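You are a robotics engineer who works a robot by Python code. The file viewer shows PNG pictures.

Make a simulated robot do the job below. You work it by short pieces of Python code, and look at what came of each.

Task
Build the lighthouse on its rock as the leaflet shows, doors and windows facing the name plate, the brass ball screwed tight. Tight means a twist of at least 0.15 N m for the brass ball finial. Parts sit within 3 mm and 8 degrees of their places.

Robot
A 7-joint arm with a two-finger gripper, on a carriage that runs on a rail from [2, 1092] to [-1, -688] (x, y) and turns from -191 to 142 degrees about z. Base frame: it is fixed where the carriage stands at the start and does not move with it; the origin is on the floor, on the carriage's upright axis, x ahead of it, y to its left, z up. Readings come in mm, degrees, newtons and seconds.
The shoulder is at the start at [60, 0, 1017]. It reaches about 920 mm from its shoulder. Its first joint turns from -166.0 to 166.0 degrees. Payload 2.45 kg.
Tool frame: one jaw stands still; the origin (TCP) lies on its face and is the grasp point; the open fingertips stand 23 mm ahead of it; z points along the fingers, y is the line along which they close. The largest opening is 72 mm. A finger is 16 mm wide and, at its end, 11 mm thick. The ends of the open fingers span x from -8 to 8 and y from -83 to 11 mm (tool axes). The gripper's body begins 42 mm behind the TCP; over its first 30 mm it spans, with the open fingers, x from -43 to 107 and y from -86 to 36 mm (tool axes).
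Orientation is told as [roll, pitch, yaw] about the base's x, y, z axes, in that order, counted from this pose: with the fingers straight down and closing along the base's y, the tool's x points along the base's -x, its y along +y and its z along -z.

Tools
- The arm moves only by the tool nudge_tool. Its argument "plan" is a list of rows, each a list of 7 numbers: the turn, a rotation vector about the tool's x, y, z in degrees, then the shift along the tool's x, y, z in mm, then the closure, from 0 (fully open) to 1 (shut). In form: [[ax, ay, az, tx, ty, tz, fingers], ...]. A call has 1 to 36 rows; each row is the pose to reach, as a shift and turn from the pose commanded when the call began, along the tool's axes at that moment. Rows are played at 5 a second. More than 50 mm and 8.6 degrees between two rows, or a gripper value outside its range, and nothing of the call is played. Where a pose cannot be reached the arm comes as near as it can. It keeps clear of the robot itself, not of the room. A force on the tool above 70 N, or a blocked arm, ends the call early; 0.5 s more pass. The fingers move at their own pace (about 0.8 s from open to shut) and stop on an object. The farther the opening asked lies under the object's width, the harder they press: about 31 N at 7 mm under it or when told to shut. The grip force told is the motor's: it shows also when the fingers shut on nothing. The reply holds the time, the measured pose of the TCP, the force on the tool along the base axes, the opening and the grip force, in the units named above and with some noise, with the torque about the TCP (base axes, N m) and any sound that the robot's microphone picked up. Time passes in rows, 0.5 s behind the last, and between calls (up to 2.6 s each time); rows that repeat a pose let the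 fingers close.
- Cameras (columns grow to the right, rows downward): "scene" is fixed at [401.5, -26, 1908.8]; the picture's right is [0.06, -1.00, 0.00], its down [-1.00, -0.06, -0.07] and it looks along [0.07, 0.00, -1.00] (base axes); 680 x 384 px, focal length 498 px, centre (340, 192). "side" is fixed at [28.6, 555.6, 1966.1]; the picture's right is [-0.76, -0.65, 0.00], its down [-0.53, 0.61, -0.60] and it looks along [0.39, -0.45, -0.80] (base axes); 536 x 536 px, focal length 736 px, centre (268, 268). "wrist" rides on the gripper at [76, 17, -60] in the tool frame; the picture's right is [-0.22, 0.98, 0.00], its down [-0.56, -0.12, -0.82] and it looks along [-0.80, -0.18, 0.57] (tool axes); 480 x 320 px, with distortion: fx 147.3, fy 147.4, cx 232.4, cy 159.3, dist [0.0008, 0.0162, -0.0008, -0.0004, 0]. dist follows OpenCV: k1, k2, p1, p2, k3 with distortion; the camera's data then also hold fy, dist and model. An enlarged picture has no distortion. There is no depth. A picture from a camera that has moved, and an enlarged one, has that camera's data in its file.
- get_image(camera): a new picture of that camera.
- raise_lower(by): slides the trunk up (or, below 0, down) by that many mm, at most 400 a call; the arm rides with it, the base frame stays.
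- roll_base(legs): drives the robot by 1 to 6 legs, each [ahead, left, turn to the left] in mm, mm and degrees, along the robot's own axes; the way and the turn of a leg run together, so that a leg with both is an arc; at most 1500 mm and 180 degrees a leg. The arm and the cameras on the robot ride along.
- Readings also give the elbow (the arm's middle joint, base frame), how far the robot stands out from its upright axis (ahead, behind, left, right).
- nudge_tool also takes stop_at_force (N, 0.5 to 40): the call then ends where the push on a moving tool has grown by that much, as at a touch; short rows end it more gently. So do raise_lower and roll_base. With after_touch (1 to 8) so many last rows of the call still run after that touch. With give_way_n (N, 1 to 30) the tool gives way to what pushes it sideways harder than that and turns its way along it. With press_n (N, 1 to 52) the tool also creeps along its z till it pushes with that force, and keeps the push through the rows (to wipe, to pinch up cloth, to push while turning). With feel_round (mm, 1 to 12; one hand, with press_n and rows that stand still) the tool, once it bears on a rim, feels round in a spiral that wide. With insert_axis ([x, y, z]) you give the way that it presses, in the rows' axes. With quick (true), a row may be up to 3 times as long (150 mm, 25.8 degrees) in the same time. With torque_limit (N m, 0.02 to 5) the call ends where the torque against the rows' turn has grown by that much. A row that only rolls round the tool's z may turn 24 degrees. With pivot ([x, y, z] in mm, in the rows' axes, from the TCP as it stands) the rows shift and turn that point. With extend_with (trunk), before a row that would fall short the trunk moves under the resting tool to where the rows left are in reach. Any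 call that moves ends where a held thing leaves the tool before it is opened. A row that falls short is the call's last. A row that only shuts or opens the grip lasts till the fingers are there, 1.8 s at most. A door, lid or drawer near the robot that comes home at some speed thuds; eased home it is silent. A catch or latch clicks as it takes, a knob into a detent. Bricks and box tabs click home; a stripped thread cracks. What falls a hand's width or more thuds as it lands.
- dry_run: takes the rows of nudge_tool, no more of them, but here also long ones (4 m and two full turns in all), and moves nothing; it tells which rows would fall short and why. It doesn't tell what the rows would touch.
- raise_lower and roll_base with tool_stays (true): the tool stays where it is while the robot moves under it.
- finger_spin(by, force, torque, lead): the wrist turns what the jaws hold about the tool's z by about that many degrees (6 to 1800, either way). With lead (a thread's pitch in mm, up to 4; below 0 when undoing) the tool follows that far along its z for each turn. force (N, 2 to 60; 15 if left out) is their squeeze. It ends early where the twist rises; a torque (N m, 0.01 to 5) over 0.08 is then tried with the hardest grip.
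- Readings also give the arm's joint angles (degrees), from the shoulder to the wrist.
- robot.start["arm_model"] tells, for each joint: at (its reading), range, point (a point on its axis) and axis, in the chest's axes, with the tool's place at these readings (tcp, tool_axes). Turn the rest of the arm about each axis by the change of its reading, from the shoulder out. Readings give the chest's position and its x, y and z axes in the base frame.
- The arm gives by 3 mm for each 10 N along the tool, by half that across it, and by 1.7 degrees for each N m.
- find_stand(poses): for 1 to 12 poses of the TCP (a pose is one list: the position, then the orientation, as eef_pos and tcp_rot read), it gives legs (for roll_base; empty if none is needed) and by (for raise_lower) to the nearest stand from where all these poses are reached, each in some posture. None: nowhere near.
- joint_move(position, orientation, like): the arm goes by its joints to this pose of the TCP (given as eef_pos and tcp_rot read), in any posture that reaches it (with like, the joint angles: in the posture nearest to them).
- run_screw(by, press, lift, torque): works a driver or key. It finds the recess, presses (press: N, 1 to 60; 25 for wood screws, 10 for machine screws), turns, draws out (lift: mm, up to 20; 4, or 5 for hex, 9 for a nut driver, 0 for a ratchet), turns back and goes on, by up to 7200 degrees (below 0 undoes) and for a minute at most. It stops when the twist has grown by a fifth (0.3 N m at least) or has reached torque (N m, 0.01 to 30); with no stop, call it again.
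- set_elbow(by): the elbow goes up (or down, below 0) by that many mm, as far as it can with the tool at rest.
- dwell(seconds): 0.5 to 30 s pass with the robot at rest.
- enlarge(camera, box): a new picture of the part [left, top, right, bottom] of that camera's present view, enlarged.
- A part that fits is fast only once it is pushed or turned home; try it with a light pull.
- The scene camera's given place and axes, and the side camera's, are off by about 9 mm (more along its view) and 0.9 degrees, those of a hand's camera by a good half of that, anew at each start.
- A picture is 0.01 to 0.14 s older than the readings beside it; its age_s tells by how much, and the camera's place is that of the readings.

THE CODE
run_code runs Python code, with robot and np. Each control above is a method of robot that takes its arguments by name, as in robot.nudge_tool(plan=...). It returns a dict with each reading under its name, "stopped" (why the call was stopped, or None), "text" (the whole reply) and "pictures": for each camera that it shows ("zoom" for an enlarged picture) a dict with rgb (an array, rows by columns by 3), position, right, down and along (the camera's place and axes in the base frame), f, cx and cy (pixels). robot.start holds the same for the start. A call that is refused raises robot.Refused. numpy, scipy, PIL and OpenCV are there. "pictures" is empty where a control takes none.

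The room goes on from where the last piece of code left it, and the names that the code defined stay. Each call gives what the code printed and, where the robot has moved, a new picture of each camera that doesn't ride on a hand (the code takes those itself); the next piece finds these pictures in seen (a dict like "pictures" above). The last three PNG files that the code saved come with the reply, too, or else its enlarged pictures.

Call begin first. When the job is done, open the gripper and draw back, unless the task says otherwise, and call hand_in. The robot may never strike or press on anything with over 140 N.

Request:
begin()

```text
The code runs in /workdir/runs/start0.
time: 0.0
eef_pos: [377.0, -397.7, 1099.2]
tcp_rot: [0.0, 0.0, -0.2]
ft_force: [0.2, 0.0, 0.2]
moment: [0.01, -0.02, 0.01]
finger_gap: 72.1
grasp_force: 0.0
joint angles: [53.6, 23.3, 3.0, 90.2, -23.6, 78.6, -72.6]
elbow: [175.8, -157.6, 1376.0]
trunk travel left (down, up): [-500.0, 90.0]
robot x, y, heading: [3.9, -2.7, -0.2]
stands out: [437.0, 228.0, 1303.0, 898.0]
chest position: [1.4, -1.9, 1016.9]
chest axes: [[1.0, 0.0, 0.0], [0.0, 1.0, 0.0], [0.0, 0.0, 1.0]]
at 0 s; pictures: scene, side
```

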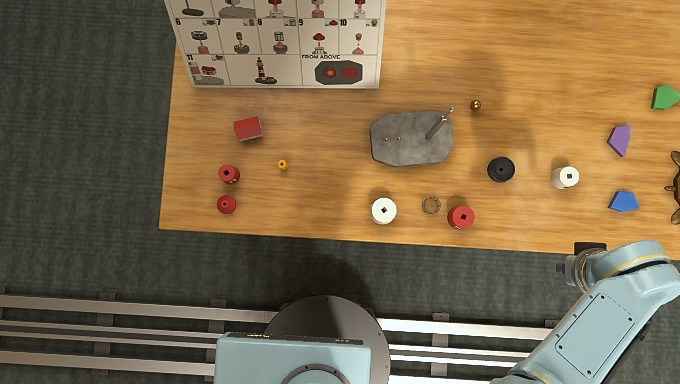

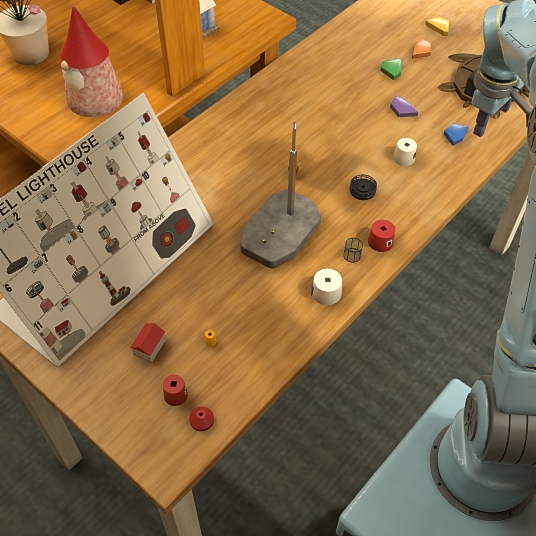

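```python
from PIL import Image
import os
print(robot.start.keys())
print(robot.start['arm_model'])
def save(p,name,scale=1):
    im=Image.fromarray(np.asarray(p['rgb']).astype(np.uint8))
    if scale!=1: im=im.resize((int(im.width*scale),int(im.height*scale)),Image.LANCZOS)
    im.save(name)
r=robot.enlarge(camera='side',box=[0,90,220,370])
print(r['text']); print(r['pictures']['zoom']['rgb'].shape, {k:v for k,v in r['pictures']['zoom'].items() if k!='rgb'})
save(r['pictures']['zoom'],'a.png')
r=robot.enlarge(camera='scene',box=[160,0,400,100])
save(r['pictures']['zoom'],'b.png')
r=robot.enlarge(camera='side',box=[220,100,440,320])
save(r['pictures']['zoom'],'c.png')
```

```text
dict_keys(['stopped', 'text', 'time', 'eef_pos', 'tcp_rot', 'ft_force', 'moment', 'finger_gap', 'grasp_force', 'joint angles', 'elbow', 'trunk travel left (down, up)', 'robot x, y, heading', 'stands out', 'chest position', 'chest axes', 'pictures', 'arm_model'])
{'at': [53.6, 23.26, 2.97, 90.19, -23.59, 78.64, -72.58], 'range': [[-164.0, 164.0], [-84.0, 118.0], [-147.0, 147.0], [2.0, 147.0], [-164.0, 164.0], [-164.0, 164.0], [-172.0, 172.0]], 'point': [[60.0, 0.0, -168.4], [60.0, 0.0, 0.0], [88.5, -38.7, 111.9], [177.6, -156.1, 357.8], [247.3, -241.7, 351.7], [376.3, -397.4, 264.1], [376.3, -397.5, 194.1]], 'axis': [[0.0, 0.0, -1.0], [0.8049, 0.5934, 0.0], [0.2344, -0.3179, 0.9187], [0.7756, 0.6309, 0.0205], [0.5854, -0.7067, -0.3974], [0.8264, 0.2582, -0.5004], [0.0, -0.0007, -1.0]], 'slides': [False, False, False, False, False, False, False], 'tcp': [376.3, -397.6, 82.5], 'tool_axes': [[-1.0, 0.0009, 0.0], [0.0009, 1.0, -0.0007], [0.0, -0.0007, -1.0]]}
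1.91 times; it has an f, cx and cy of its own
(536, 536, 3) {'position': array([  28.6,  555.6, 1966.1]), 'right': array([-0.7565, -0.654 ,  0.    ]), 'down': array([-0.5254,  0.6077, -0.5955]), 'along': array([ 0.3895, -0.4505, -0.8034]), 'f': 1409.5, 'cx': 513.0, 'cy': 340.7, 'age_s': 0.04}
at 0 s; pictures: a.png, b.png, c.png
```

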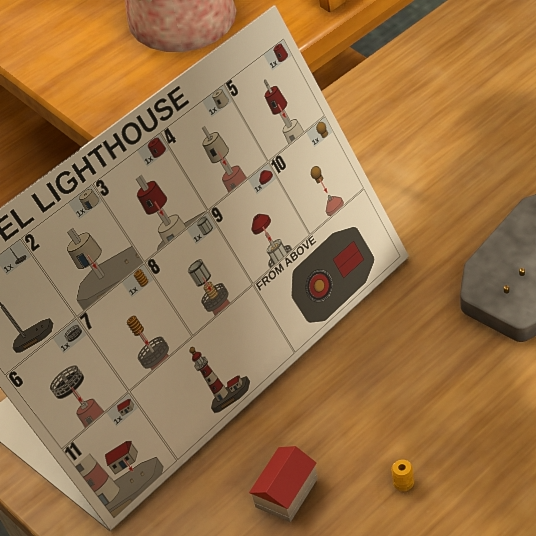

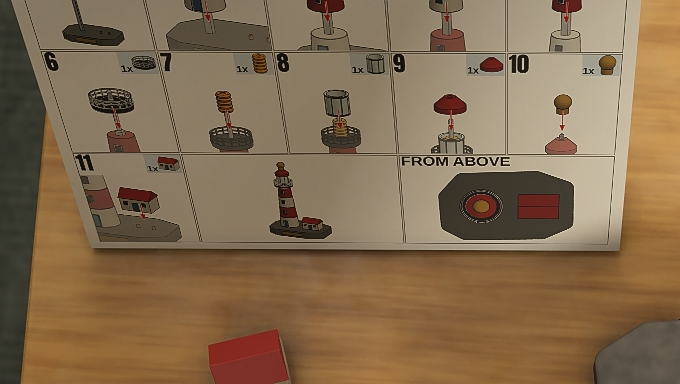

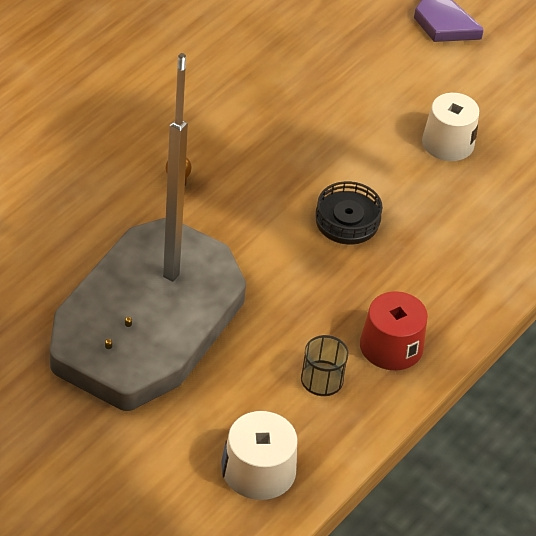

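```python
r=robot.enlarge(camera='side',box=[0,150,100,250]); save(r['pictures']['zoom'],'a.png',1.6)
r=robot.enlarge(camera='side',box=[85,95,185,195]); save(r['pictures']['zoom'],'b.png',1.6)
r=robot.enlarge(camera='side',box=[30,255,140,365]); save(r['pictures']['zoom'],'c.png',1.6)
```

```text
at 0 s; pictures: a.png, b.png, c.png
```

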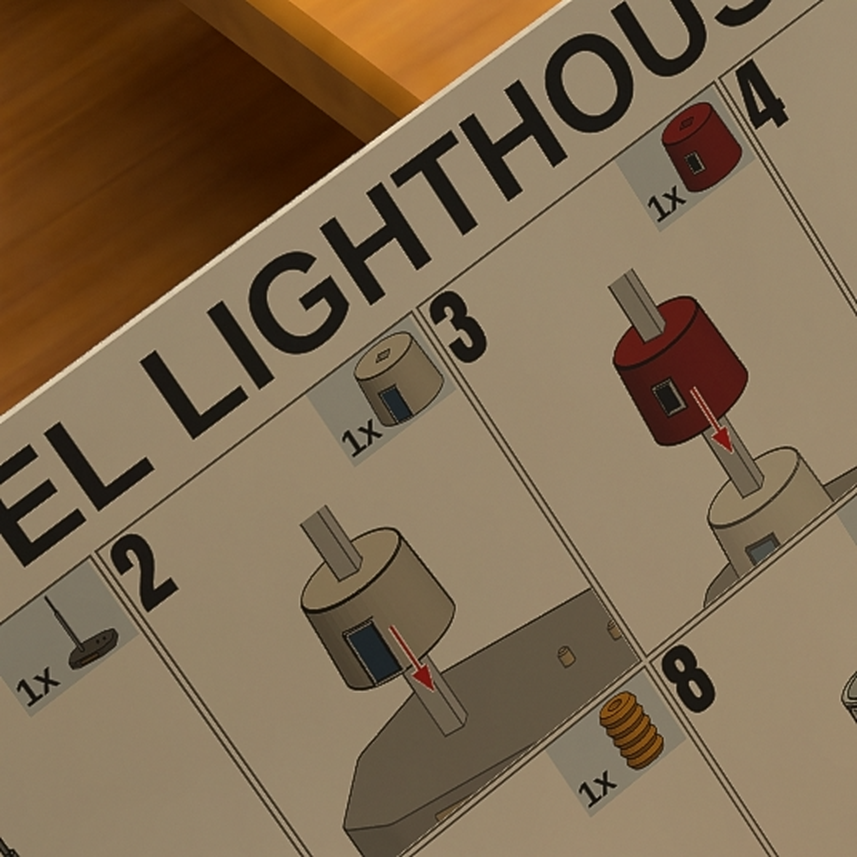

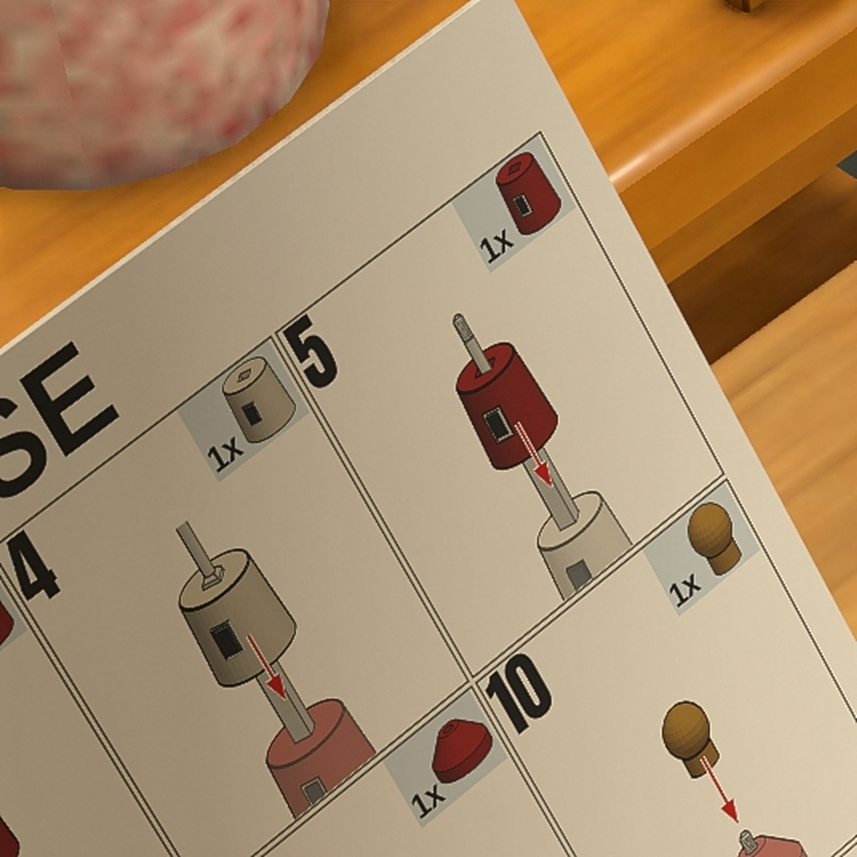

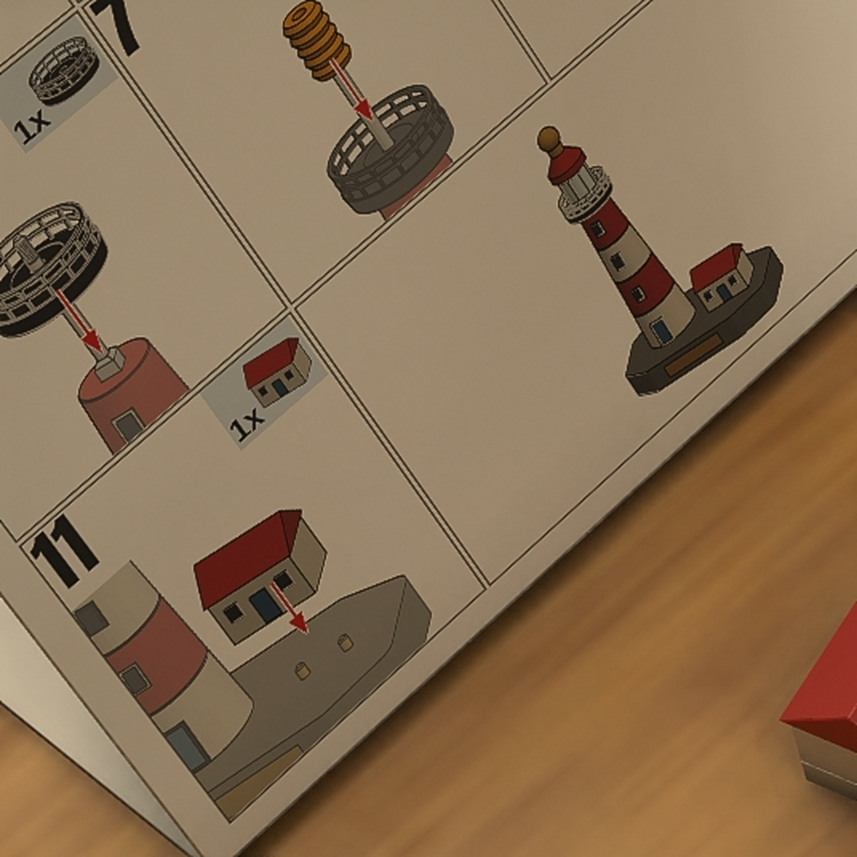

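```python
r=robot.enlarge(camera='scene',box=[170,0,283,64]); save(r['pictures']['zoom'],'a.png',1.6)
r=robot.enlarge(camera='scene',box=[275,0,388,64]); save(r['pictures']['zoom'],'b.png',1.6)
r=robot.enlarge(camera='scene',box=[180,35,293,99]); save(r['pictures']['zoom'],'c.png',1.6)
```

```text
at 0 s; pictures: a.png, b.png, c.png
```

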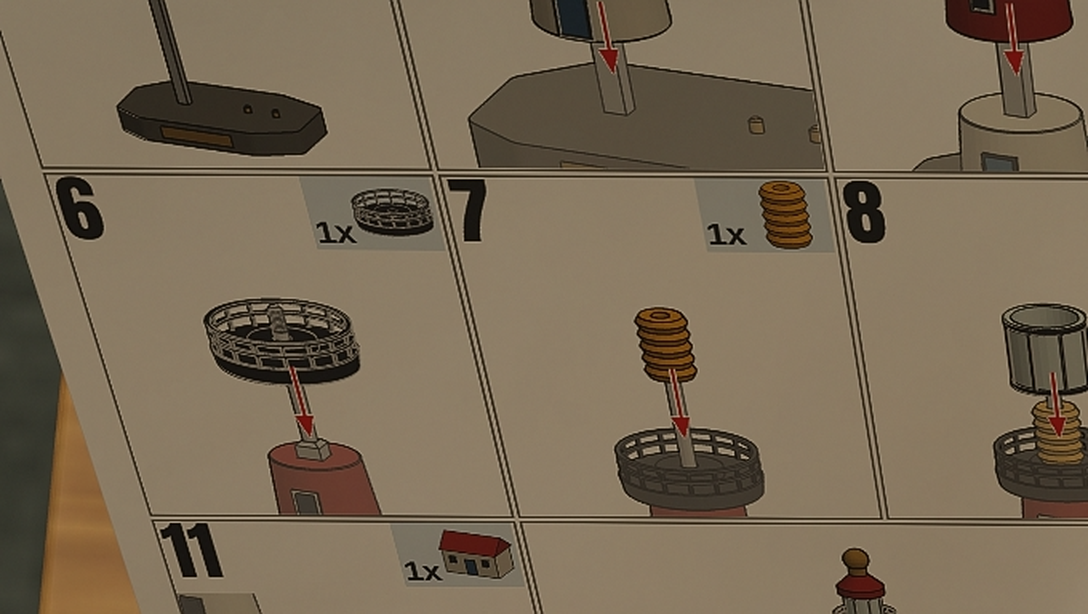

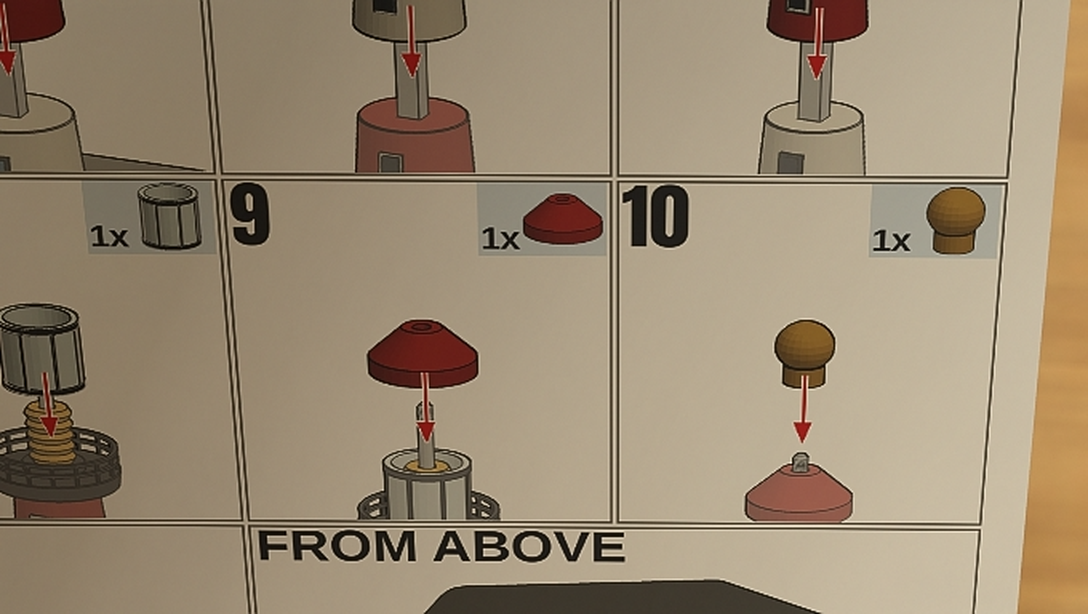

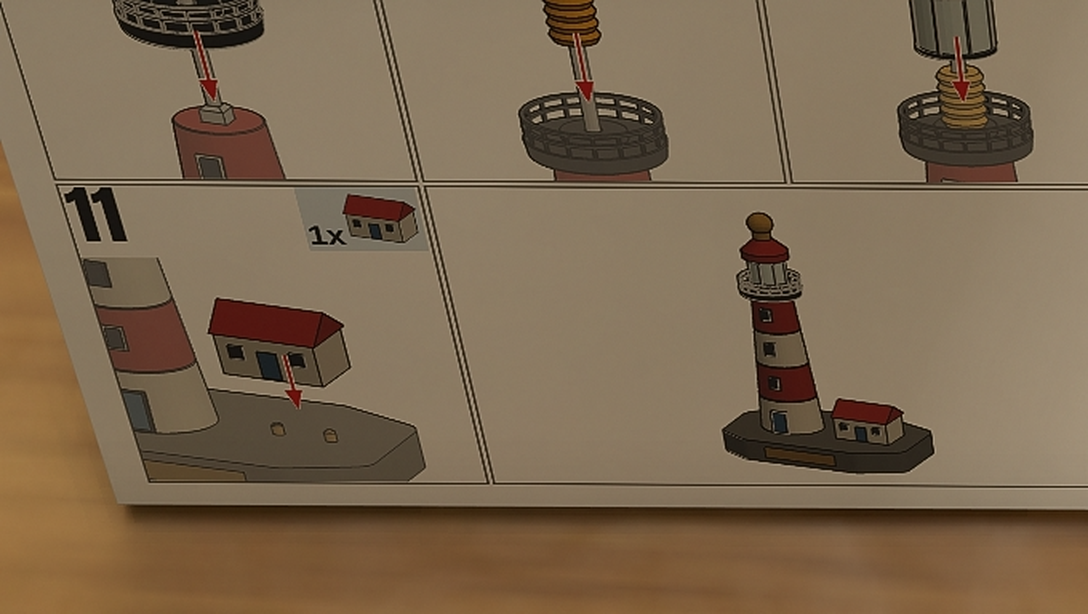

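```python
Z={}
def zoom(cam,box,name=None,scale=1):
    r=robot.enlarge(camera=cam,box=list(box)); p=r['pictures']['zoom']
    if name: save(p,name,scale)
    return p
Z['s1']=zoom('scene',[360,90,500,169],'a.png',1.6)
Z['s2']=zoom('scene',[360,165,500,244],'b.png',1.6)
Z['s3']=zoom('scene',[470,130,610,209],'c.png',1.6)
```

```text
at 0 s; pictures: a.png, b.png, c.png
```

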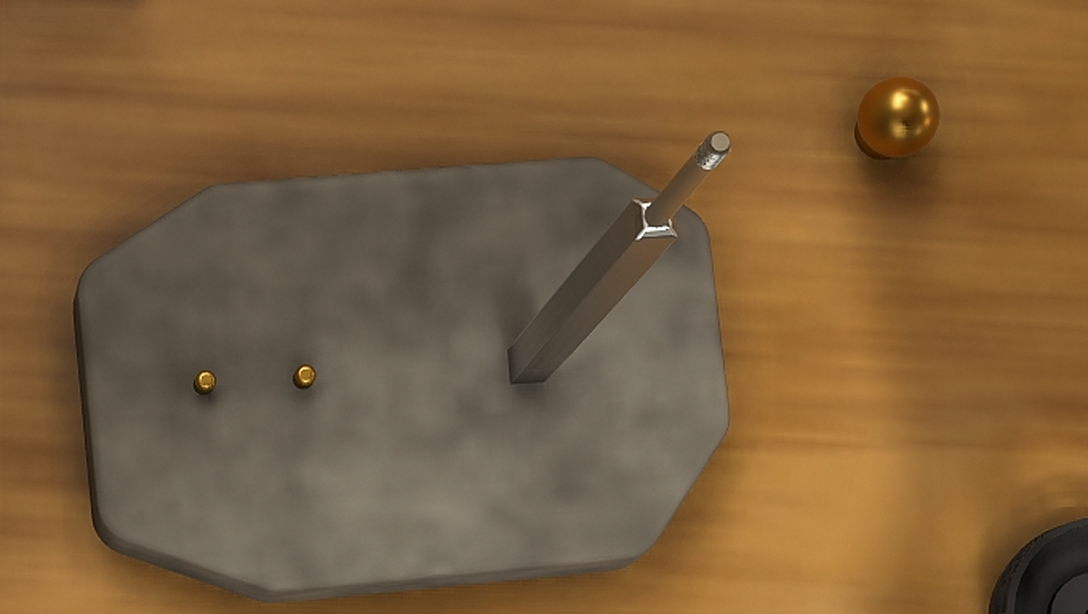

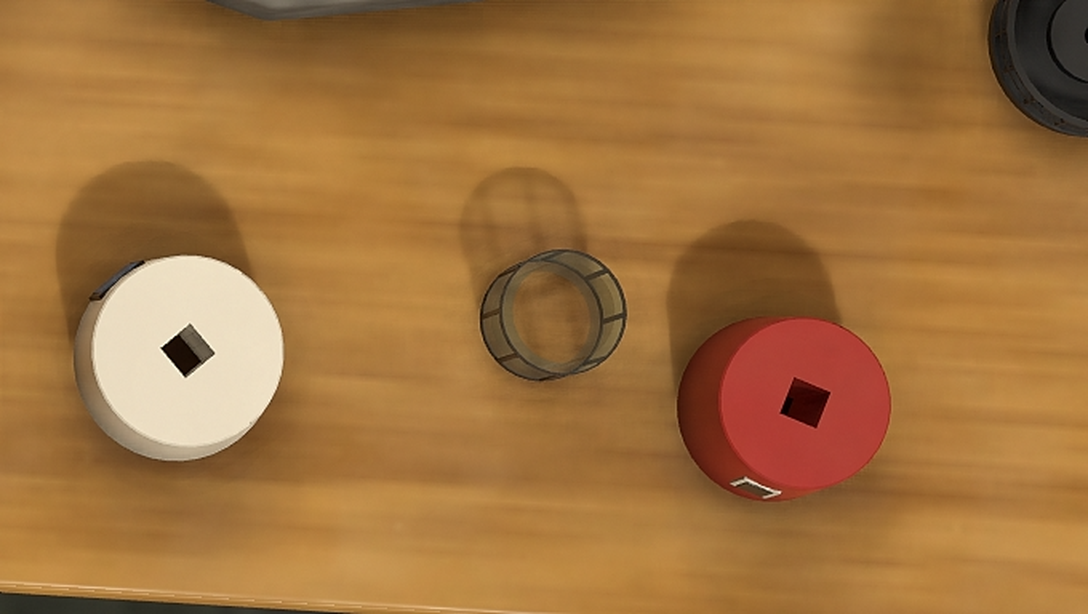

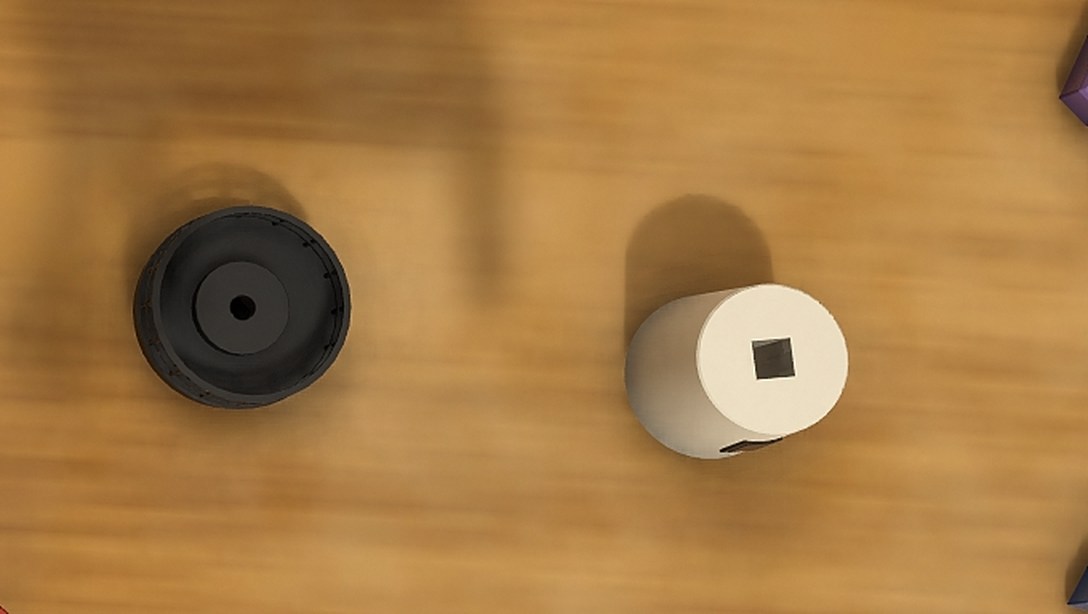

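```python
Z['s4']=zoom('scene',[170,110,370,223],'a.png',1.6)
Z['d1']=zoom('side',[120,315,240,435],'b.png',1.6)
Z['d2']=zoom('side',[300,200,410,310],'c.png',1.6)
```

```text
at 0 s; pictures: a.png, b.png, c.png
```

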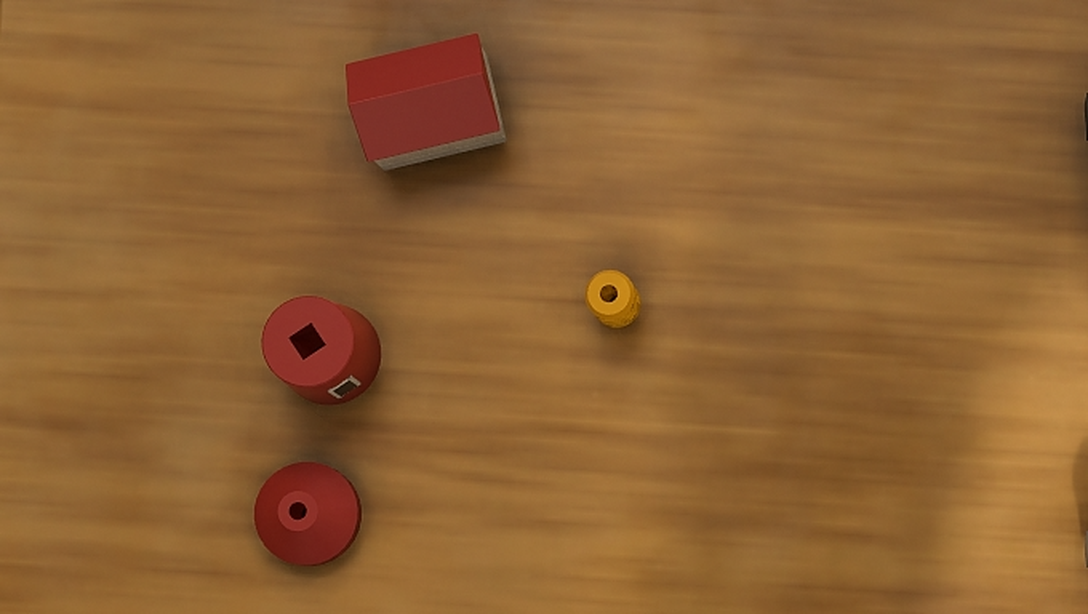

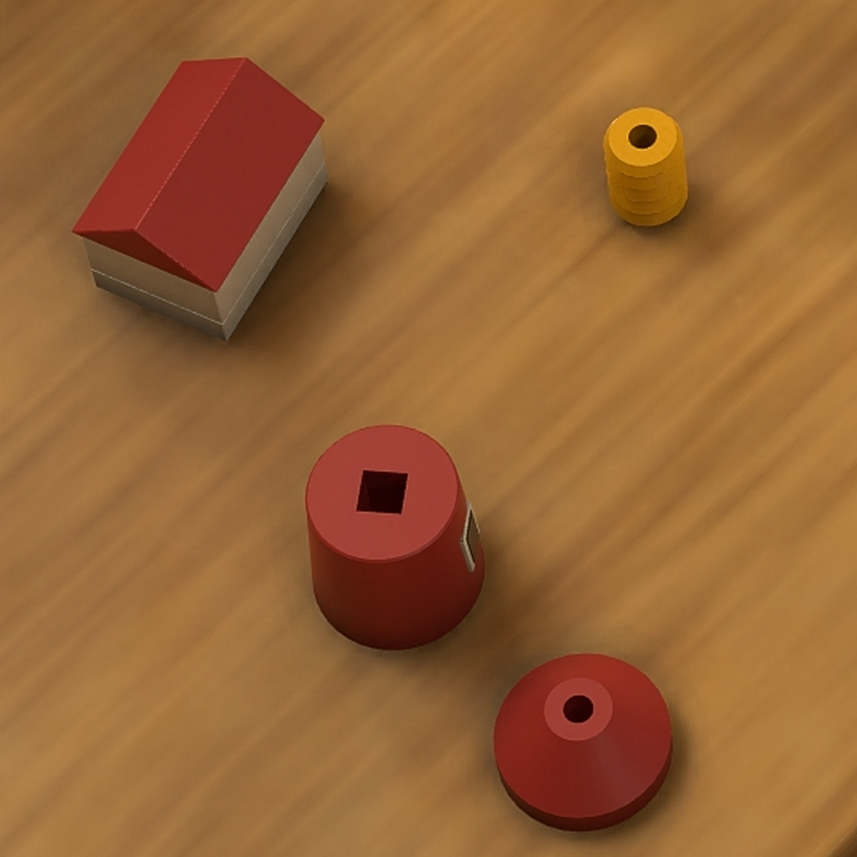

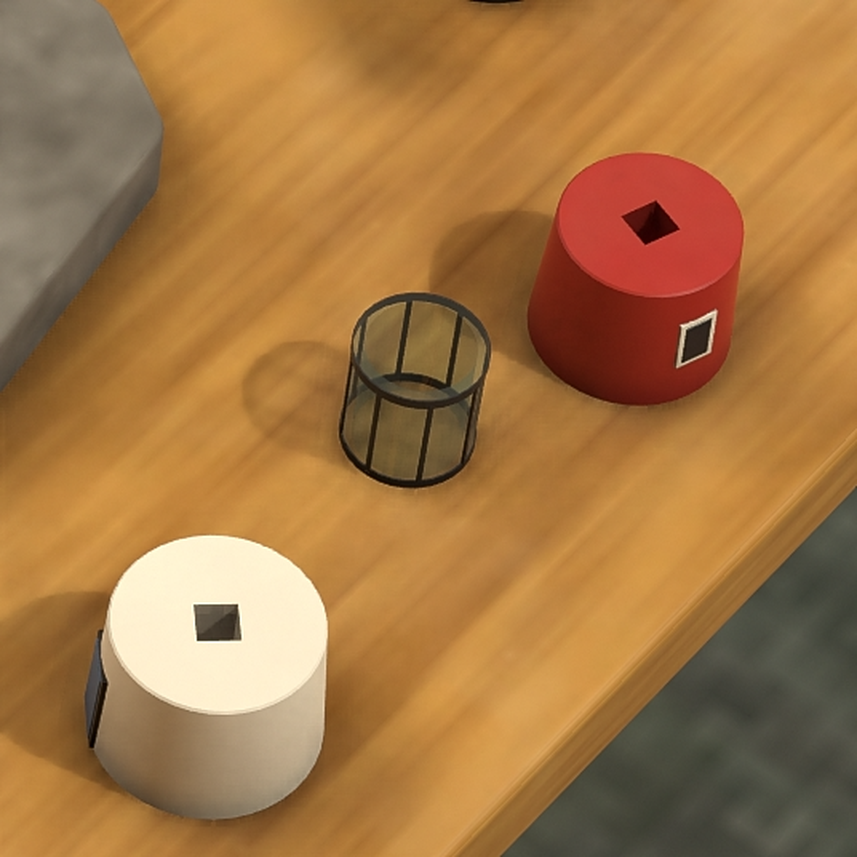

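```python
import cv2
from scipy.spatial.transform import Rotation as Rot
np.set_printoptions(precision=2,suppress=True,linewidth=150)
def ray(p,u,v,s=1):
    u=(u+0.5)/s-0.5; v=(v+0.5)/s-0.5
    if 'dist' in p and p['dist'] is not None and np.any(np.array(p['dist'])!=0):
        K=np.array([[p['f'],0,p['cx']],[0,p.get('fy',p['f']),p['cy']],[0,0,1.]])
        x,y=cv2.undistortPoints(np.array([[[u,v]]],float),K,np.array(p['dist'],float))[0,0]
    else:
        x=(u-p['cx'])/p['f']; y=(v-p['cy'])/p['f']
    d=np.array(p['along'])+x*np.array(p['right'])+y*np.array(p['down'])
    return np.array(p['position'],float),d/np.linalg.norm(d)
def tri(rays):
    A=np.zeros((3,3));b=np.zeros(3)
    for o,d in rays:
        M=np.eye(3)-np.outer(d,d);A+=M;b+=M@o
    X=np.linalg.solve(A,b)
    return X,[round(float(np.linalg.norm(np.cross(X-o,d))),2) for o,d in rays]
def onz(r,z):
    o,d=r; return o+d*(z-o[2])/d[2]
Z['d3']=zoom('side',[220,100,440,320])
S=1.6
print('d1top',tri([ray(Z['s2'],188,350,S),ray(Z['d2'],218,622,S)]))
print('d2top',tri([ray(Z['s2'],805,403,S),ray(Z['d2'],650,223,S)]))
print('glass',tri([ray(Z['s2'],565,311,S),ray(Z['d2'],421,350,S)]))
print('d3top',tri([ray(Z['s3'],773,358,S),ray(Z['d3'],455,108)]))
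print('gal',tri([ray(Z['s3'],243,307,S),ray(Z['d3'],349,211)]))
print('d4top',tri([ray(Z['s4'],307,341,S),ray(Z['d1'],382,492,S)]))
print('roof',tri([ray(Z['s4'],297,511,S),ray(Z['d1'],578,709,S)]))
print('lamp',tri([ray(Z['s4'],608,293,S),ray(Z['d1'],642,136,S)]))
print('ridgeL',tri([ray(Z['s4'],350,103,S),ray(Z['d1'],135,230,S)]))
print('ridgeR',tri([ray(Z['s4'],482,73,S),ray(Z['d1'],246,58,S)]))
print('housebottom',tri([ray(Z['s4'],386,170,S),ray(Z['d1'],226,340,S)]))
print('tip',tri([ray(Z['s1'],719,141,S),ray(Z['d3'],182,56)]))
print('sqtop',tri([ray(Z['s1'],658,216,S),ray(Z['d3'],178,124)]))
print('postbase',tri([ray(Z['s1'],526,365,S),ray(Z['d3'],172,275)]))
print('peg1',tri([ray(Z['s1'],305,375,S),ray(Z['d3'],128,319)]))
print('peg2',tri([ray(Z['s1'],205,380,S),ray(Z['d3'],108,341)]))
print('ball',tri([ray(Z['s1'],898,117,S),ray(Z['d3'],179,168)]))
zoom('side',[440,0,536,150],'a.png',1.6)
zoom('scene',[530,220,680,305],'b.png',1.6)
w=robot.get_image(camera='wrist')['pictures']['wrist']; save(w,'c.png',2)
print({k:v for k,v in w.items() if k!='rgb'})
```

```text
d1top (array([ 449.75, -110.51,  877.68]), [8.17, 8.17])
d2top (array([ 444.63, -275.1 ,  877.9 ]), [7.6, 7.6])
glass (array([ 466.08, -211.73,  869.99]), [7.86, 7.86])
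d3top (array([ 540.19, -489.76,  882.68]), [6.26, 6.26])
gal (array([ 550.53, -357.53,  853.25]), [7.18, 7.18])
d4top (array([509.72, 222.29, 878.  ]), [9.89, 9.89])
roof (array([445.33, 225.86, 858.71]), [10.09, 10.09])
lamp (array([535.85, 109.49, 867.39]), [9.51, 9.51])
ridgeL (array([602.54, 212.34, 879.43]), [10.0, 10.0])
ridgeR (array([616.78, 162.06, 880.92]), [9.9, 9.9])
housebottom (array([584.68, 205.75, 838.29]), [10.78, 10.78])
tip (array([ 612.57, -197.22, 1098.96]), [4.85, 4.85])
sqtop (array([ 612.42, -197.53, 1032.41]), [6.17, 6.17])
postbase (array([ 609.28, -195.55,  867.32]), [7.64, 7.64])
peg1 (array([ 602.88, -134.77,  872.11]), [8.47, 8.47])
peg2 (array([ 600.1 , -107.77,  872.02]), [8.62, 8.62])
ball (array([ 684.96, -295.57,  861.33]), [7.42, 7.42])
{'position': array([ 300.1, -379.8, 1158.4]), 'right': array([0.22, 0.98, 0.  ]), 'down': array([ 0.56, -0.12,  0.82]), 'along': array([ 0.8 , -0.18, -0.57]), 'f': 147.3, 'cx': 232.4, 'cy': 159.3, 'fy': 147.4, 'dist': array([ 0.  ,  0.02, -0.  , -0.  ,  0.  ]), 'model': 'radial', 'age_s': 0.026}
at 0 s; pictures: a.png, b.png, c.png
```

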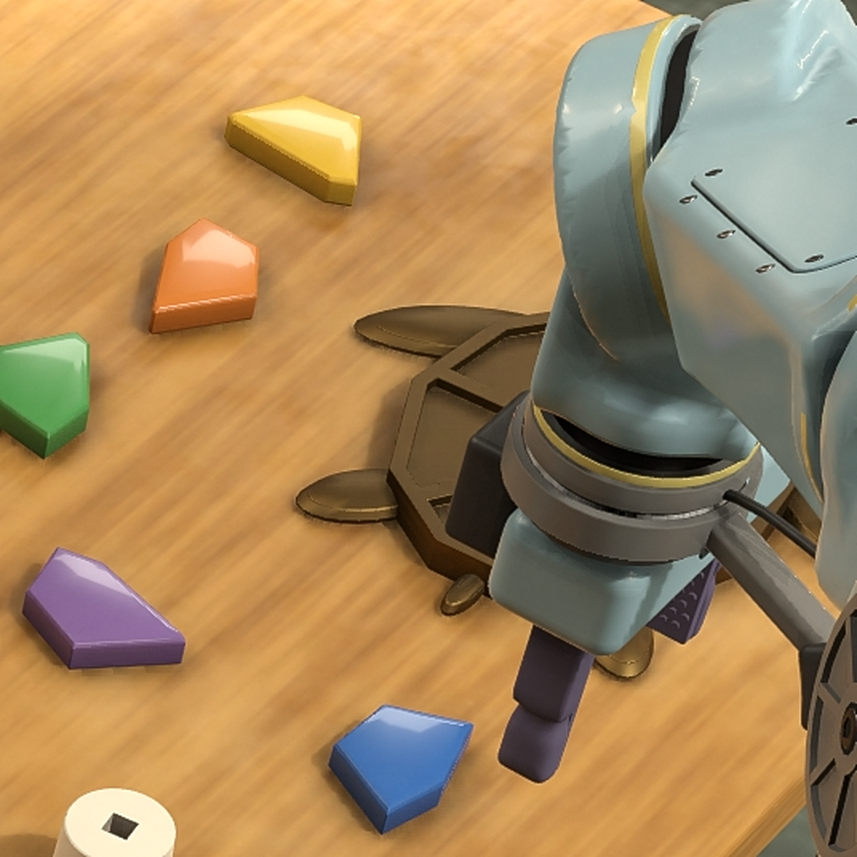

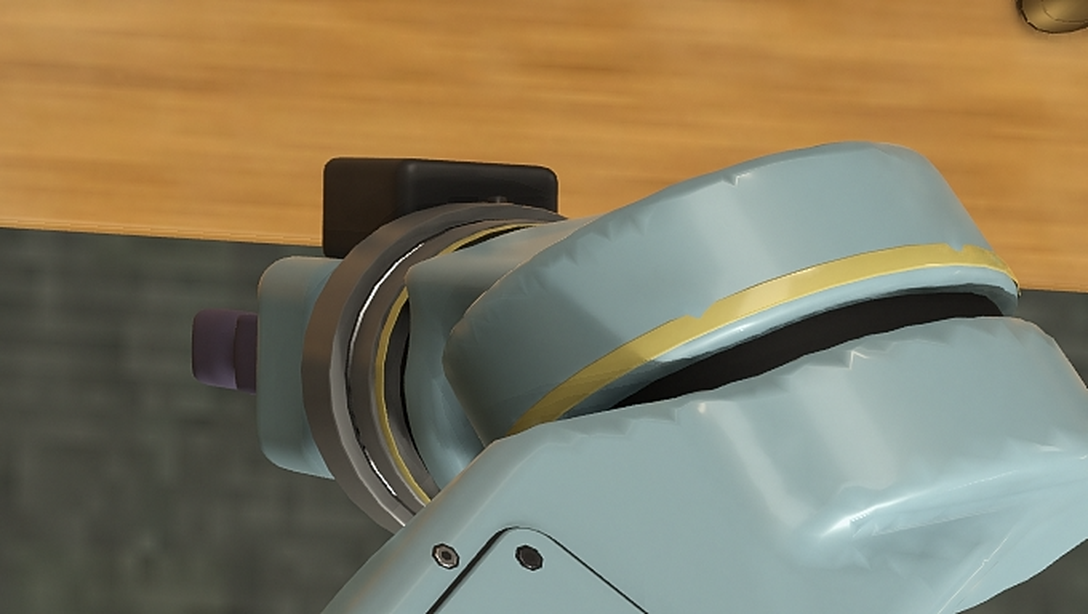

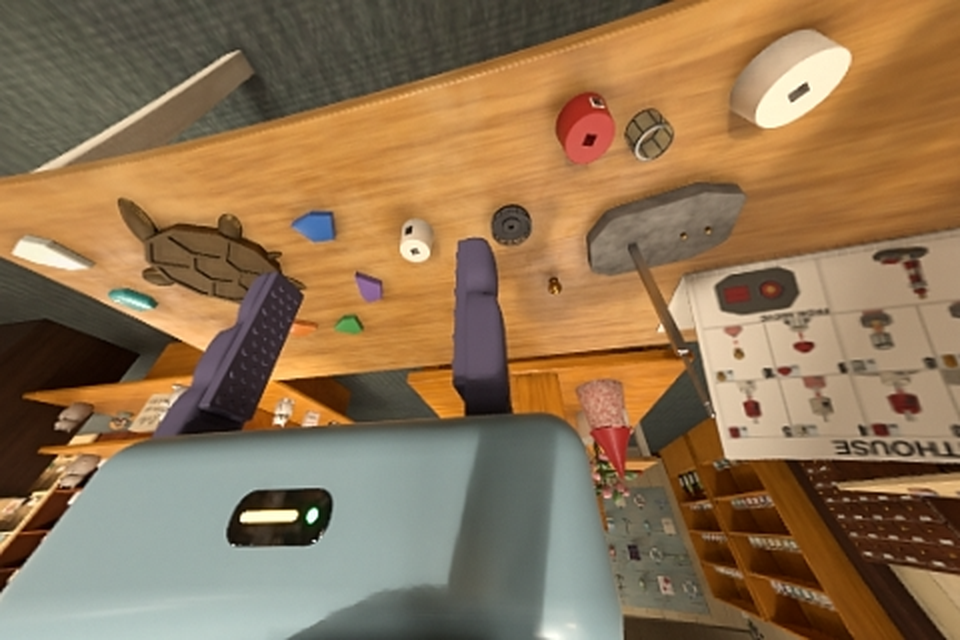

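```python
AM=robot.start['arm_model']
q0=np.array(AM['at']);PT=np.array(AM['point']);AX=np.array(AM['axis']);AX/=np.linalg.norm(AX,axis=1)[:,None]
RNG=np.array(AM['range'])
R0=np.diag([-1.,1,-1])
def Rrpy(rpy): return Rot.from_euler('xyz',rpy,degrees=True).as_matrix()@R0
def rpyR(R): return Rot.from_matrix(R@R0.T).as_euler('xyz',degrees=True)
def fk(q,chest=np.array([0,0,1017.]),full=False):
    R=np.eye(3);t=np.zeros(3);pts=[];axs=[]
    for i in range(7):
        pts.append(R@PT[i]+t+chest);axs.append(R@AX[i])
        Ri=Rot.from_rotvec(AX[i]*np.radians(q[i]-q0[i])).as_matrix()
        t=R@(PT[i]-Ri@PT[i])+t;R=R@Ri
    p=R@np.array(AM['tcp'])+t+chest;Rt=R@np.array(AM['tool_axes']).T
    return (p,Rt,np.array(pts),np.array(axs)) if full else (p,Rt)
def ik(p,R,qs,chest=np.array([0,0,1017.]),n=80,center=0.0):
    q=np.array(qs,float)
    for k in range(n):
        pp,RR,pts,axs=fk(q,chest,True)
        e=np.r_[p-pp,200*Rot.from_matrix(R@RR.T).as_rotvec()]
        J=np.vstack([np.cross(axs,pp-pts).T,200*axs.T])
        Ji=J.T@np.linalg.inv(J@J.T+25*np.eye(6))
        dq=np.degrees(Ji@e)
        if center and k<n-10:
            m=(q-RNG.mean(1))/(RNG[:,1]-RNG[:,0])*2
            dq+=(np.eye(7)-Ji@J)@(-center*m**5*20)
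        dq*=min(1,15/max(1e-9,np.abs(dq).max()))
        q=np.clip(q+dq,RNG[:,0],RNG[:,1])
        if not center and np.linalg.norm(e)<0.05:break
    return q,np.linalg.norm(e)
def Rtilt(az,th):
    # fingers point toward azimuth az, th from straight down, camera (+x) on top
    a,t=np.radians(az),np.radians(th)
    z=np.array([np.sin(t)*np.cos(a),np.sin(t)*np.sin(a),-np.cos(t)])
    x=np.array([np.cos(t)*np.cos(a),np.cos(t)*np.sin(a),np.sin(t)])
    return np.c_[x,np.cross(z,x),z]
print(fk(np.zeros(7),full=True))
rng=np.random.default_rng(0)
for az in [-45,-20,7,35,50]:
  for z in [890,1140]:
    sols=[]
    for k in range(14):
        q,e=ik(np.array([610,-197,z]),Rtilt(az,58),rng.uniform(RNG[:,0],RNG[:,1])*0.9,center=1,n=60)
        if e<1:
            mg=np.minimum(q-RNG[:,0],RNG[:,1]-q).min()
            if not any(np.abs(q-s[1]).max()<25 for s in sols): sols.append((mg,q))
    sols.sort(key=lambda s:-s[0])
    print(az,z)
    for s in sols[:3]: print('   ',round(s[0]),s[1].round(0),fk(s[1],full=True)[2][3].round(0))
```

```text
(array([  59.98,   -0.03, 1928.57]), array([[ 1., -0., -0.],
       [ 0.,  1.,  0.],
       [ 0., -0.,  1.]]), array([[  60.  ,    0.  ,  848.6 ],
       [  60.  ,    0.  , 1017.  ],
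       [  59.97,   -0.02, 1138.78],
       [  98.3 ,    0.04, 1422.89],
       [  60.02,   -0.03, 1526.61],
       [  60.04,   -0.01, 1746.97],
       [  59.99,   -0.02, 1816.97]]), array([[ 0.  ,  0.  , -1.  ],
       [ 0.  ,  1.  ,  0.  ],
       [ 0.  ,  0.  ,  1.  ],
       [ 0.  ,  1.  ,  0.  ],
       [-0.  , -0.  ,  1.  ],
       [ 0.  ,  0.87,  0.5 ],
       [-0.  ,  0.  ,  1.  ]]))
-45 890
    30 [-31.  67. -62. 117.  -8. -31. -95.] [ 402.  169. 1161.]
    24 [  58.   76.   72.  117.   72. -106.  148.] [ 301. -317. 1105.]
    14 [  21.   45.   13.  117. -150.   57.  -38.] [ 356. -104. 1278.]
-45 1140
    40 [  35.   20.   30.  107. -103.   44.  -86.] [ 212.  -81. 1387.]
    40 [-27.  25. -51. 107. 123. -11.  92.] [ 246.   62. 1374.]
    40 [-29.  26. -53. 107. -58.  10. -98.] [ 249.   68. 1372.]
-20 890
    26 [ 69.  81.  77. 121.  52. -77. 116.] [ 239. -362. 1075.]
    26 [-29.  78. -74. 121.  -9. -74. -77.] [ 427.  161. 1094.]
    3 [  9.  44. -13. 121. 161.  50.  -0.] [ 363.  -58. 1284.]
-20 1140
    36 [  52.   19.   40.  111. -116.   15.  -78.] [ 179. -112. 1390.]
    36 [ 50.  19.  38. 111.  70. -14. 111.] [ 180. -108. 1391.]
    36 [-15.  20. -43. 111. 108.  16.  71.] [ 226.   16. 1389.]
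7 890
    30 [ 23.  45.  -8. 117. 119.  55.   6.] [ 346. -125. 1279.]
    30 [ 75.  77.  73. 117.  42. -35.  85.] [ 196. -376. 1097.]
    30 [ -9.  59. -52. 117. 109.  86.  23.] [ 421.   24. 1205.]
7 1140
    40 [  4.  21. -31. 107. -77. -46. -94.] [ 232.  -33. 1385.]
    40 [-18.  32. -66. 107. -61. -68. -85.] [ 288.   37. 1353.]
    40 [ 30.  18.   2. 107.  76.  34.  66.] [ 203.  -81. 1390.]
35 890
    43 [   2.   60.  -48.  104.  -37. -104. -108.] [ 423.  -43. 1197.]
    43 [ 16.  52. -25. 104.  78.  82.  11.] [ 381. -111. 1242.]
    40 [  36.   49.    2.  104.  -73.  -59. -132.] [ 329. -191. 1257.]
35 1140
    53 [  45.   27.   16.   94. -101.  -61.  -88.] [ 218. -145. 1364.]
    53 [ 25.  26. -13.  94. -86. -74. -89.] [ 251.  -97. 1364.]
    53 [  -2.   36.  -55.   94.  -60. -100.  -82.] [ 316.  -23. 1333.]
50 890
    51 [  48.   54.   19.   95. -102.  -57. -121.] [ 304. -249. 1229.]
    43 [ 73.  75.  67.  95. -19.  35.  89.] [ 212. -367. 1107.]
    13 [-117.  -62. -134.   95. -136.  -40. -107.] [ 251. -320. 1183.]
50 1140
    62 [ 19.  33. -25.  85. -77. -99. -84.] [ 291.  -97. 1339.]
    62 [36. 31.  1. 85. 37. 85. 45.] [ 257. -141. 1345.]
    62 [73. 49. 70. 85. -4. 58. 87.] [ 188. -289. 1275.]
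at 0 s; pictures: none, as the robot has not moved
```

```python
import datetime
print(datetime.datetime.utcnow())
ST={'r':robot.start,'grip':0.0}
def upd(r):
    ST['r']=r; return r
def pose(r=None):
    r=r or ST['r']; return np.array(r['eef_pos'],float),Rrpy(r['tcp_rot'])
def show(r=None):
    r=r or ST['r']
    print('t',r['time'],'p',np.array(r['eef_pos']),'rot',np.array(r['tcp_rot']),'F',np.array(r['ft_force']),'M',np.array(r['moment']),'gap',r['finger_gap'],'gf',r['grasp_force'],'stop',r['stopped'])
    print('    q',np.array(r['joint angles']),'chest',np.array(r['chest position']))
def rows_rel(dp,dR,R,step=25,astep=6,grip=None,hold=0,ease=True):
    # dp: base-frame shift, dR: base-frame rotation matrix; R: current tool axes
    g=ST['grip'] if grip is None else grip
    rv=np.degrees(R.T@Rot.from_matrix(dR).as_rotvec()); t=R.T@np.array(dp,float)
    n=int(max(1,np.ceil(np.linalg.norm(t)/step),np.ceil(np.linalg.norm(rv)/astep)))
    s=np.arange(1,n+1)/n
    if ease and n>=3:
        s=np.r_[0.35/n,s[:-1]-0.0,1-0.3/n,1]
    rows=[list(map(float,np.r_[rv*k,t*k,g])) for k in s]
    return rows+[rows[-1]]*hold
def nudge(rows,**kw):
    r=upd(robot.nudge_tool(plan=rows,**kw)); ST['grip']=rows[-1][6]
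    if r['stopped']: print('STOPPED:',r['stopped'])
    return r
def rel(dp,dyaw=0,step=25,hold=0,**kw):
    p,R=pose()
    return nudge(rows_rel(dp,Rot.from_euler('z',dyaw,degrees=True).as_matrix(),R,step=step,hold=hold),**kw)
def goto(pt,Rt=None,step=25,astep=6,hold=0,**kw):
    for k in range(4):
        p,R=pose(); Rr=R if Rt is None else Rt
        dR=Rr@R.T; dp=np.array(pt,float)-p
        rows=rows_rel(dp,dR,R,step,astep,hold=hold)
        if len(rows)<=36: return nudge(rows,**kw)
        r=nudge(rows[:30],**kw)
        if r['stopped']: return r
def meas(n=3):
    P=[];Q=[];F=[];M=[]
    for i in range(n):
        r=upd(robot.dwell(seconds=0.5));P.append(r['eef_pos']);Q.append(Rrpy(r['tcp_rot']));F.append(r['ft_force']);M.append(r['moment'])
    R=Rot.from_matrix(np.array(Q)).mean().as_matrix()
    r=dict(r);r['eef_pos']=np.mean(P,0);r['tcp_rot']=rpyR(R);r['ft_force']=np.mean(F,0);r['moment']=np.mean(M,0);upd(r)
    return r['eef_pos'],R
for i in range(5): show(upd(robot.dwell(seconds=0.5)))
r=rel([0,0,80]);print(r['text']); print(r['pictures'].keys())
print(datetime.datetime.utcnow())
```

```text
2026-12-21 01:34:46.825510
t 0.5 p [ 377.1 -397.7 1099.2] rot [ 0.   0.  -0.1] F [0.1 0.  0.7] M [ 0.   -0.01  0.02] gap 72.1 gf 0.0 stop None
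    q [ 53.6  23.3   3.   90.2 -23.6  78.6 -72.6] chest [   1.4   -1.9 1016.9]
t 1.0 p [ 377.  -397.7 1099.2] rot [ 0.   0.  -0.1] F [0.9 0.2 0. ] M [0.   0.   0.02] gap 72.1 gf 0.0 stop None
    q [ 53.6  23.3   3.   90.2 -23.6  78.6 -72.6] chest [   1.4   -1.9 1016.9]
t 1.5 p [ 377.  -397.7 1099.2] rot [ 0.   0.  -0.1] F [ 0.  -0.2 -0.6] M [0.01 0.01 0.01] gap 72.1 gf 0.1 stop None
    q [ 53.6  23.3   3.   90.2 -23.6  78.6 -72.6] chest [   1.4   -1.9 1016.9]
t 2.0 p [ 377.  -397.7 1099.2] rot [ 0.   0.  -0.1] F [ 1.  -0.2  0.9] M [ 0.   -0.05 -0.03] gap 72.1 gf 0.1 stop None
    q [ 53.6  23.3   3.   90.2 -23.6  78.6 -72.6] chest [   1.4   -1.9 1016.9]
t 2.5 p [ 377.  -397.7 1099.2] rot [ 0.   0.  -0.1] F [-0.7 -0.1 -0.3] M [ 0.03 -0.02 -0.01] gap 72.1 gf 0.0 stop None
    q [ 53.6  23.3   3.   90.2 -23.6  78.6 -72.6] chest [   1.4   -1.9 1016.9]
time: 4.0
eef_pos: [375.0, -397.1, 1178.6]
tcp_rot: [-0.1, -0.1, -0.1]
ft_force: [-1.2, -0.8, -0.5]
moment: [0.0, 0.01, -0.01]
finger_gap: 72.1
grasp_force: 0.0
joint angles: [53.2, 21.1, 2.4, 79.4, -29.6, 95.1, -79.4]
elbow: [171.7, -143.2, 1383.6]
joints allow a turn about the tool's z of: [350.0, -100.0]
trunk travel left (down, up): [-500.0, 90.0]
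robot x, y, heading: [3.9, -2.7, -0.2]
stands out: [435.0, 228.0, 1303.0, 898.0]
chest position: [1.4, -1.9, 1016.9]
chest axes: [[1.0, 0.0, 0.0], [0.0, 1.0, 0.0], [0.0, 0.0, 1.0]]
dict_keys([])
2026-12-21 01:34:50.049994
at 4 s; pictures: scene, side
```

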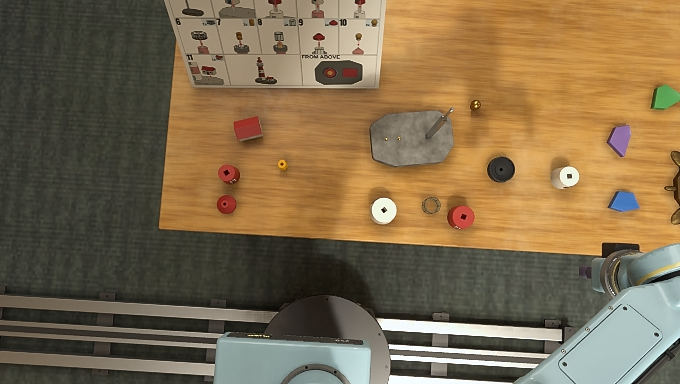

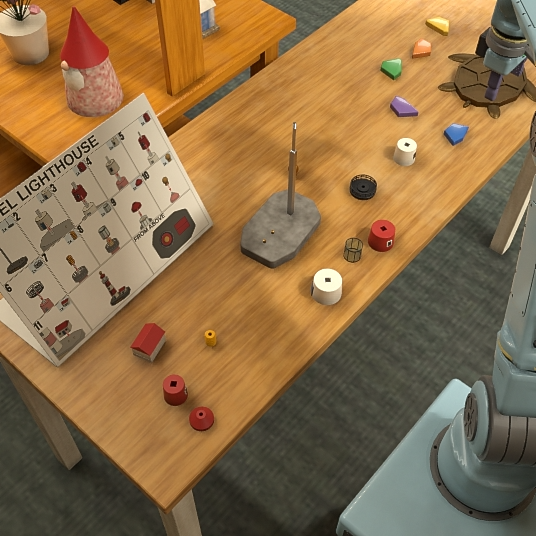

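```python
from PIL import ImageDraw
from scipy.optimize import least_squares
CAL={'scene':np.zeros(6),'side':np.zeros(6),'wrist':np.zeros(6)}
SZ={'scene':(680,384),'side':(536,536),'wrist':(480,320)}
def campose(p,cal=None):
    c=(CAL if cal is None else cal)[p['cam']]
    R=np.c_[p['right'],p['down'],p['along']].astype(float)
    U,_,Vt=np.linalg.svd(R);R=U@Vt
    return np.array(p['position'],float)+R@c[3:],R@Rot.from_rotvec(np.radians(c[:3])).as_matrix()
def proj(p,X,cal=None):
    o,R=campose(p,cal); Y=(np.atleast_2d(X)-o)@R
    x=Y[:,0]/Y[:,2];y=Y[:,1]/Y[:,2]
    if p.get('dist') is not None:
        k1,k2,p1,p2,k3=p['dist'];r2=x*x+y*y;k=1+k1*r2+k2*r2**2+k3*r2**3
        x,y=x*k+2*p1*x*y+p2*(r2+2*x*x),y*k+p1*(r2+2*y*y)+2*p2*x*y
    uv=np.c_[p['cx']+p['f']*x,p['cy']+p.get('fy',p['f'])*y]
    uv[Y[:,2]<=0]=1e6
    return uv if np.ndim(X)>1 else uv[0]
def ray(p,u,v,s=1):
    u=(u+0.5)/s-0.5; v=(v+0.5)/s-0.5
    o,R=campose(p)
    if p.get('dist') is not None:
        K=np.array([[p['f'],0,p['cx']],[0,p.get('fy',p['f']),p['cy']],[0,0,1.]])
        x,y=cv2.undistortPoints(np.array([[[u,v]]],float),K,np.array(p['dist'],float))[0,0]
    else: x=(u-p['cx'])/p['f']; y=(v-p['cy'])/p['f']
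    d=R@np.array([x,y,1.]); return o,d/np.linalg.norm(d)
FULL={}
def pic(cam):
    p=dict(robot.get_image(camera=cam)['pictures'][cam]);p['cam']=cam;p['tool']=pose();FULL[cam]=p;return p
def zoom(cam,box,name=None,scale=1):
    p=dict(robot.enlarge(camera=cam,box=[int(b) for b in box])['pictures']['zoom']);p['cam']=cam;p['tool']=pose()
    if name: save(p,name,scale)
    return p
def zoomat(cam,X,fac=6,name=None,scale=1):
    W,H=SZ[cam];u,v=proj(FULL[cam],np.array(X,float))
    if not(0<=u<W and 0<=v<H): return None
    w,h=int(round(W/fac)),int(round(H/fac))
    l=int(np.clip(round(u-w/2),0,W-w));t=int(np.clip(round(v-h/2),0,H-h))
    return zoom(cam,[l,t,l+w,t+h],name,scale)
for k in Z: Z[k]=dict(Z[k]);Z[k]['cam']='scene' if k[0]=='s' else 'side'
LM={'d1':[449.75,-110.51,877.68],'d2':[444.63,-275.1,877.9],'d3':[540.19,-489.76,882.68],'d4':[509.72,222.29,878.],
    'gal':[550.53,-357.53,853.25],'roof':[445.33,225.86,858.71],'lamp':[535.85,109.49,867.39],'tip':[612.57,-197.22,1098.96],
    'peg1':[602.88,-134.77,872.11],'peg2':[600.1,-107.77,872.02],'ball':[684.96,-295.57,861.33]}
LM={k:np.array(v) for k,v in LM.items()}
for c in ['scene','side','wrist']: pic(c)
SH=[]
for c in ['scene','side']:
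    for k,X in LM.items():
        p=zoomat(c,X);p['lm']=k;SH.append(p)
print({k:v for k,v in SH[0].items() if k!='rgb'})
def montage(items,name,half=60,sc=2,cols=6):
    # items: (pic, centre uv, label, marks)
    T=2*half*sc;rows=(len(items)+cols-1)//cols
    M=Image.new('RGB',(T*min(cols,len(items)),T*rows))
    for i,it in enumerate(items):
        p,c,lab=it[:3];marks=it[3] if len(it)>3 else []
        l,t=int(round(c[0]))-half,int(round(c[1]))-half
        im=Image.fromarray(np.asarray(p['rgb']).astype(np.uint8)).crop((l,t,l+2*half,t+2*half)).resize((T,T),Image.BICUBIC)
        d=ImageDraw.Draw(im);d.text((2,2),lab,fill=(0,255,255))
        for m in marks:
            x,y=(m[0]-l+0.5)*sc-0.5,(m[1]-t+0.5)*sc-0.5
            d.line([x-3,y,x+3,y],fill=(0,255,0));d.line([x,y-3,x,y+3],fill=(0,255,0))
        M.paste(im,((i%cols)*T,(i//cols)*T))
    M.save(name)
montage([(p,proj(p,LM[p['lm']]),p['cam']+' '+p['lm'],[proj(p,LM[p['lm']])]) for p in SH],'a.png',half=100,sc=1)
```

```text
{'position': array([ 401.5,  -26. , 1908.8]), 'right': array([ 0.06, -1.  ,  0.  ]), 'down': array([-1.  , -0.06, -0.07]), 'along': array([ 0.07,  0.  , -1.  ]), 'f': 2990.3, 'cx': 85.0, 'cy': 102.0, 'age_s': 0.048, 'cam': 'scene', 'tool': (array([ 375. , -397.1, 1178.6]), array([[-1.,  0.,  0.],
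       [ 0.,  1., -0.],
       [-0., -0., -1.]])), 'lm': 'd1'}
at 4 s; pictures: a.png
```

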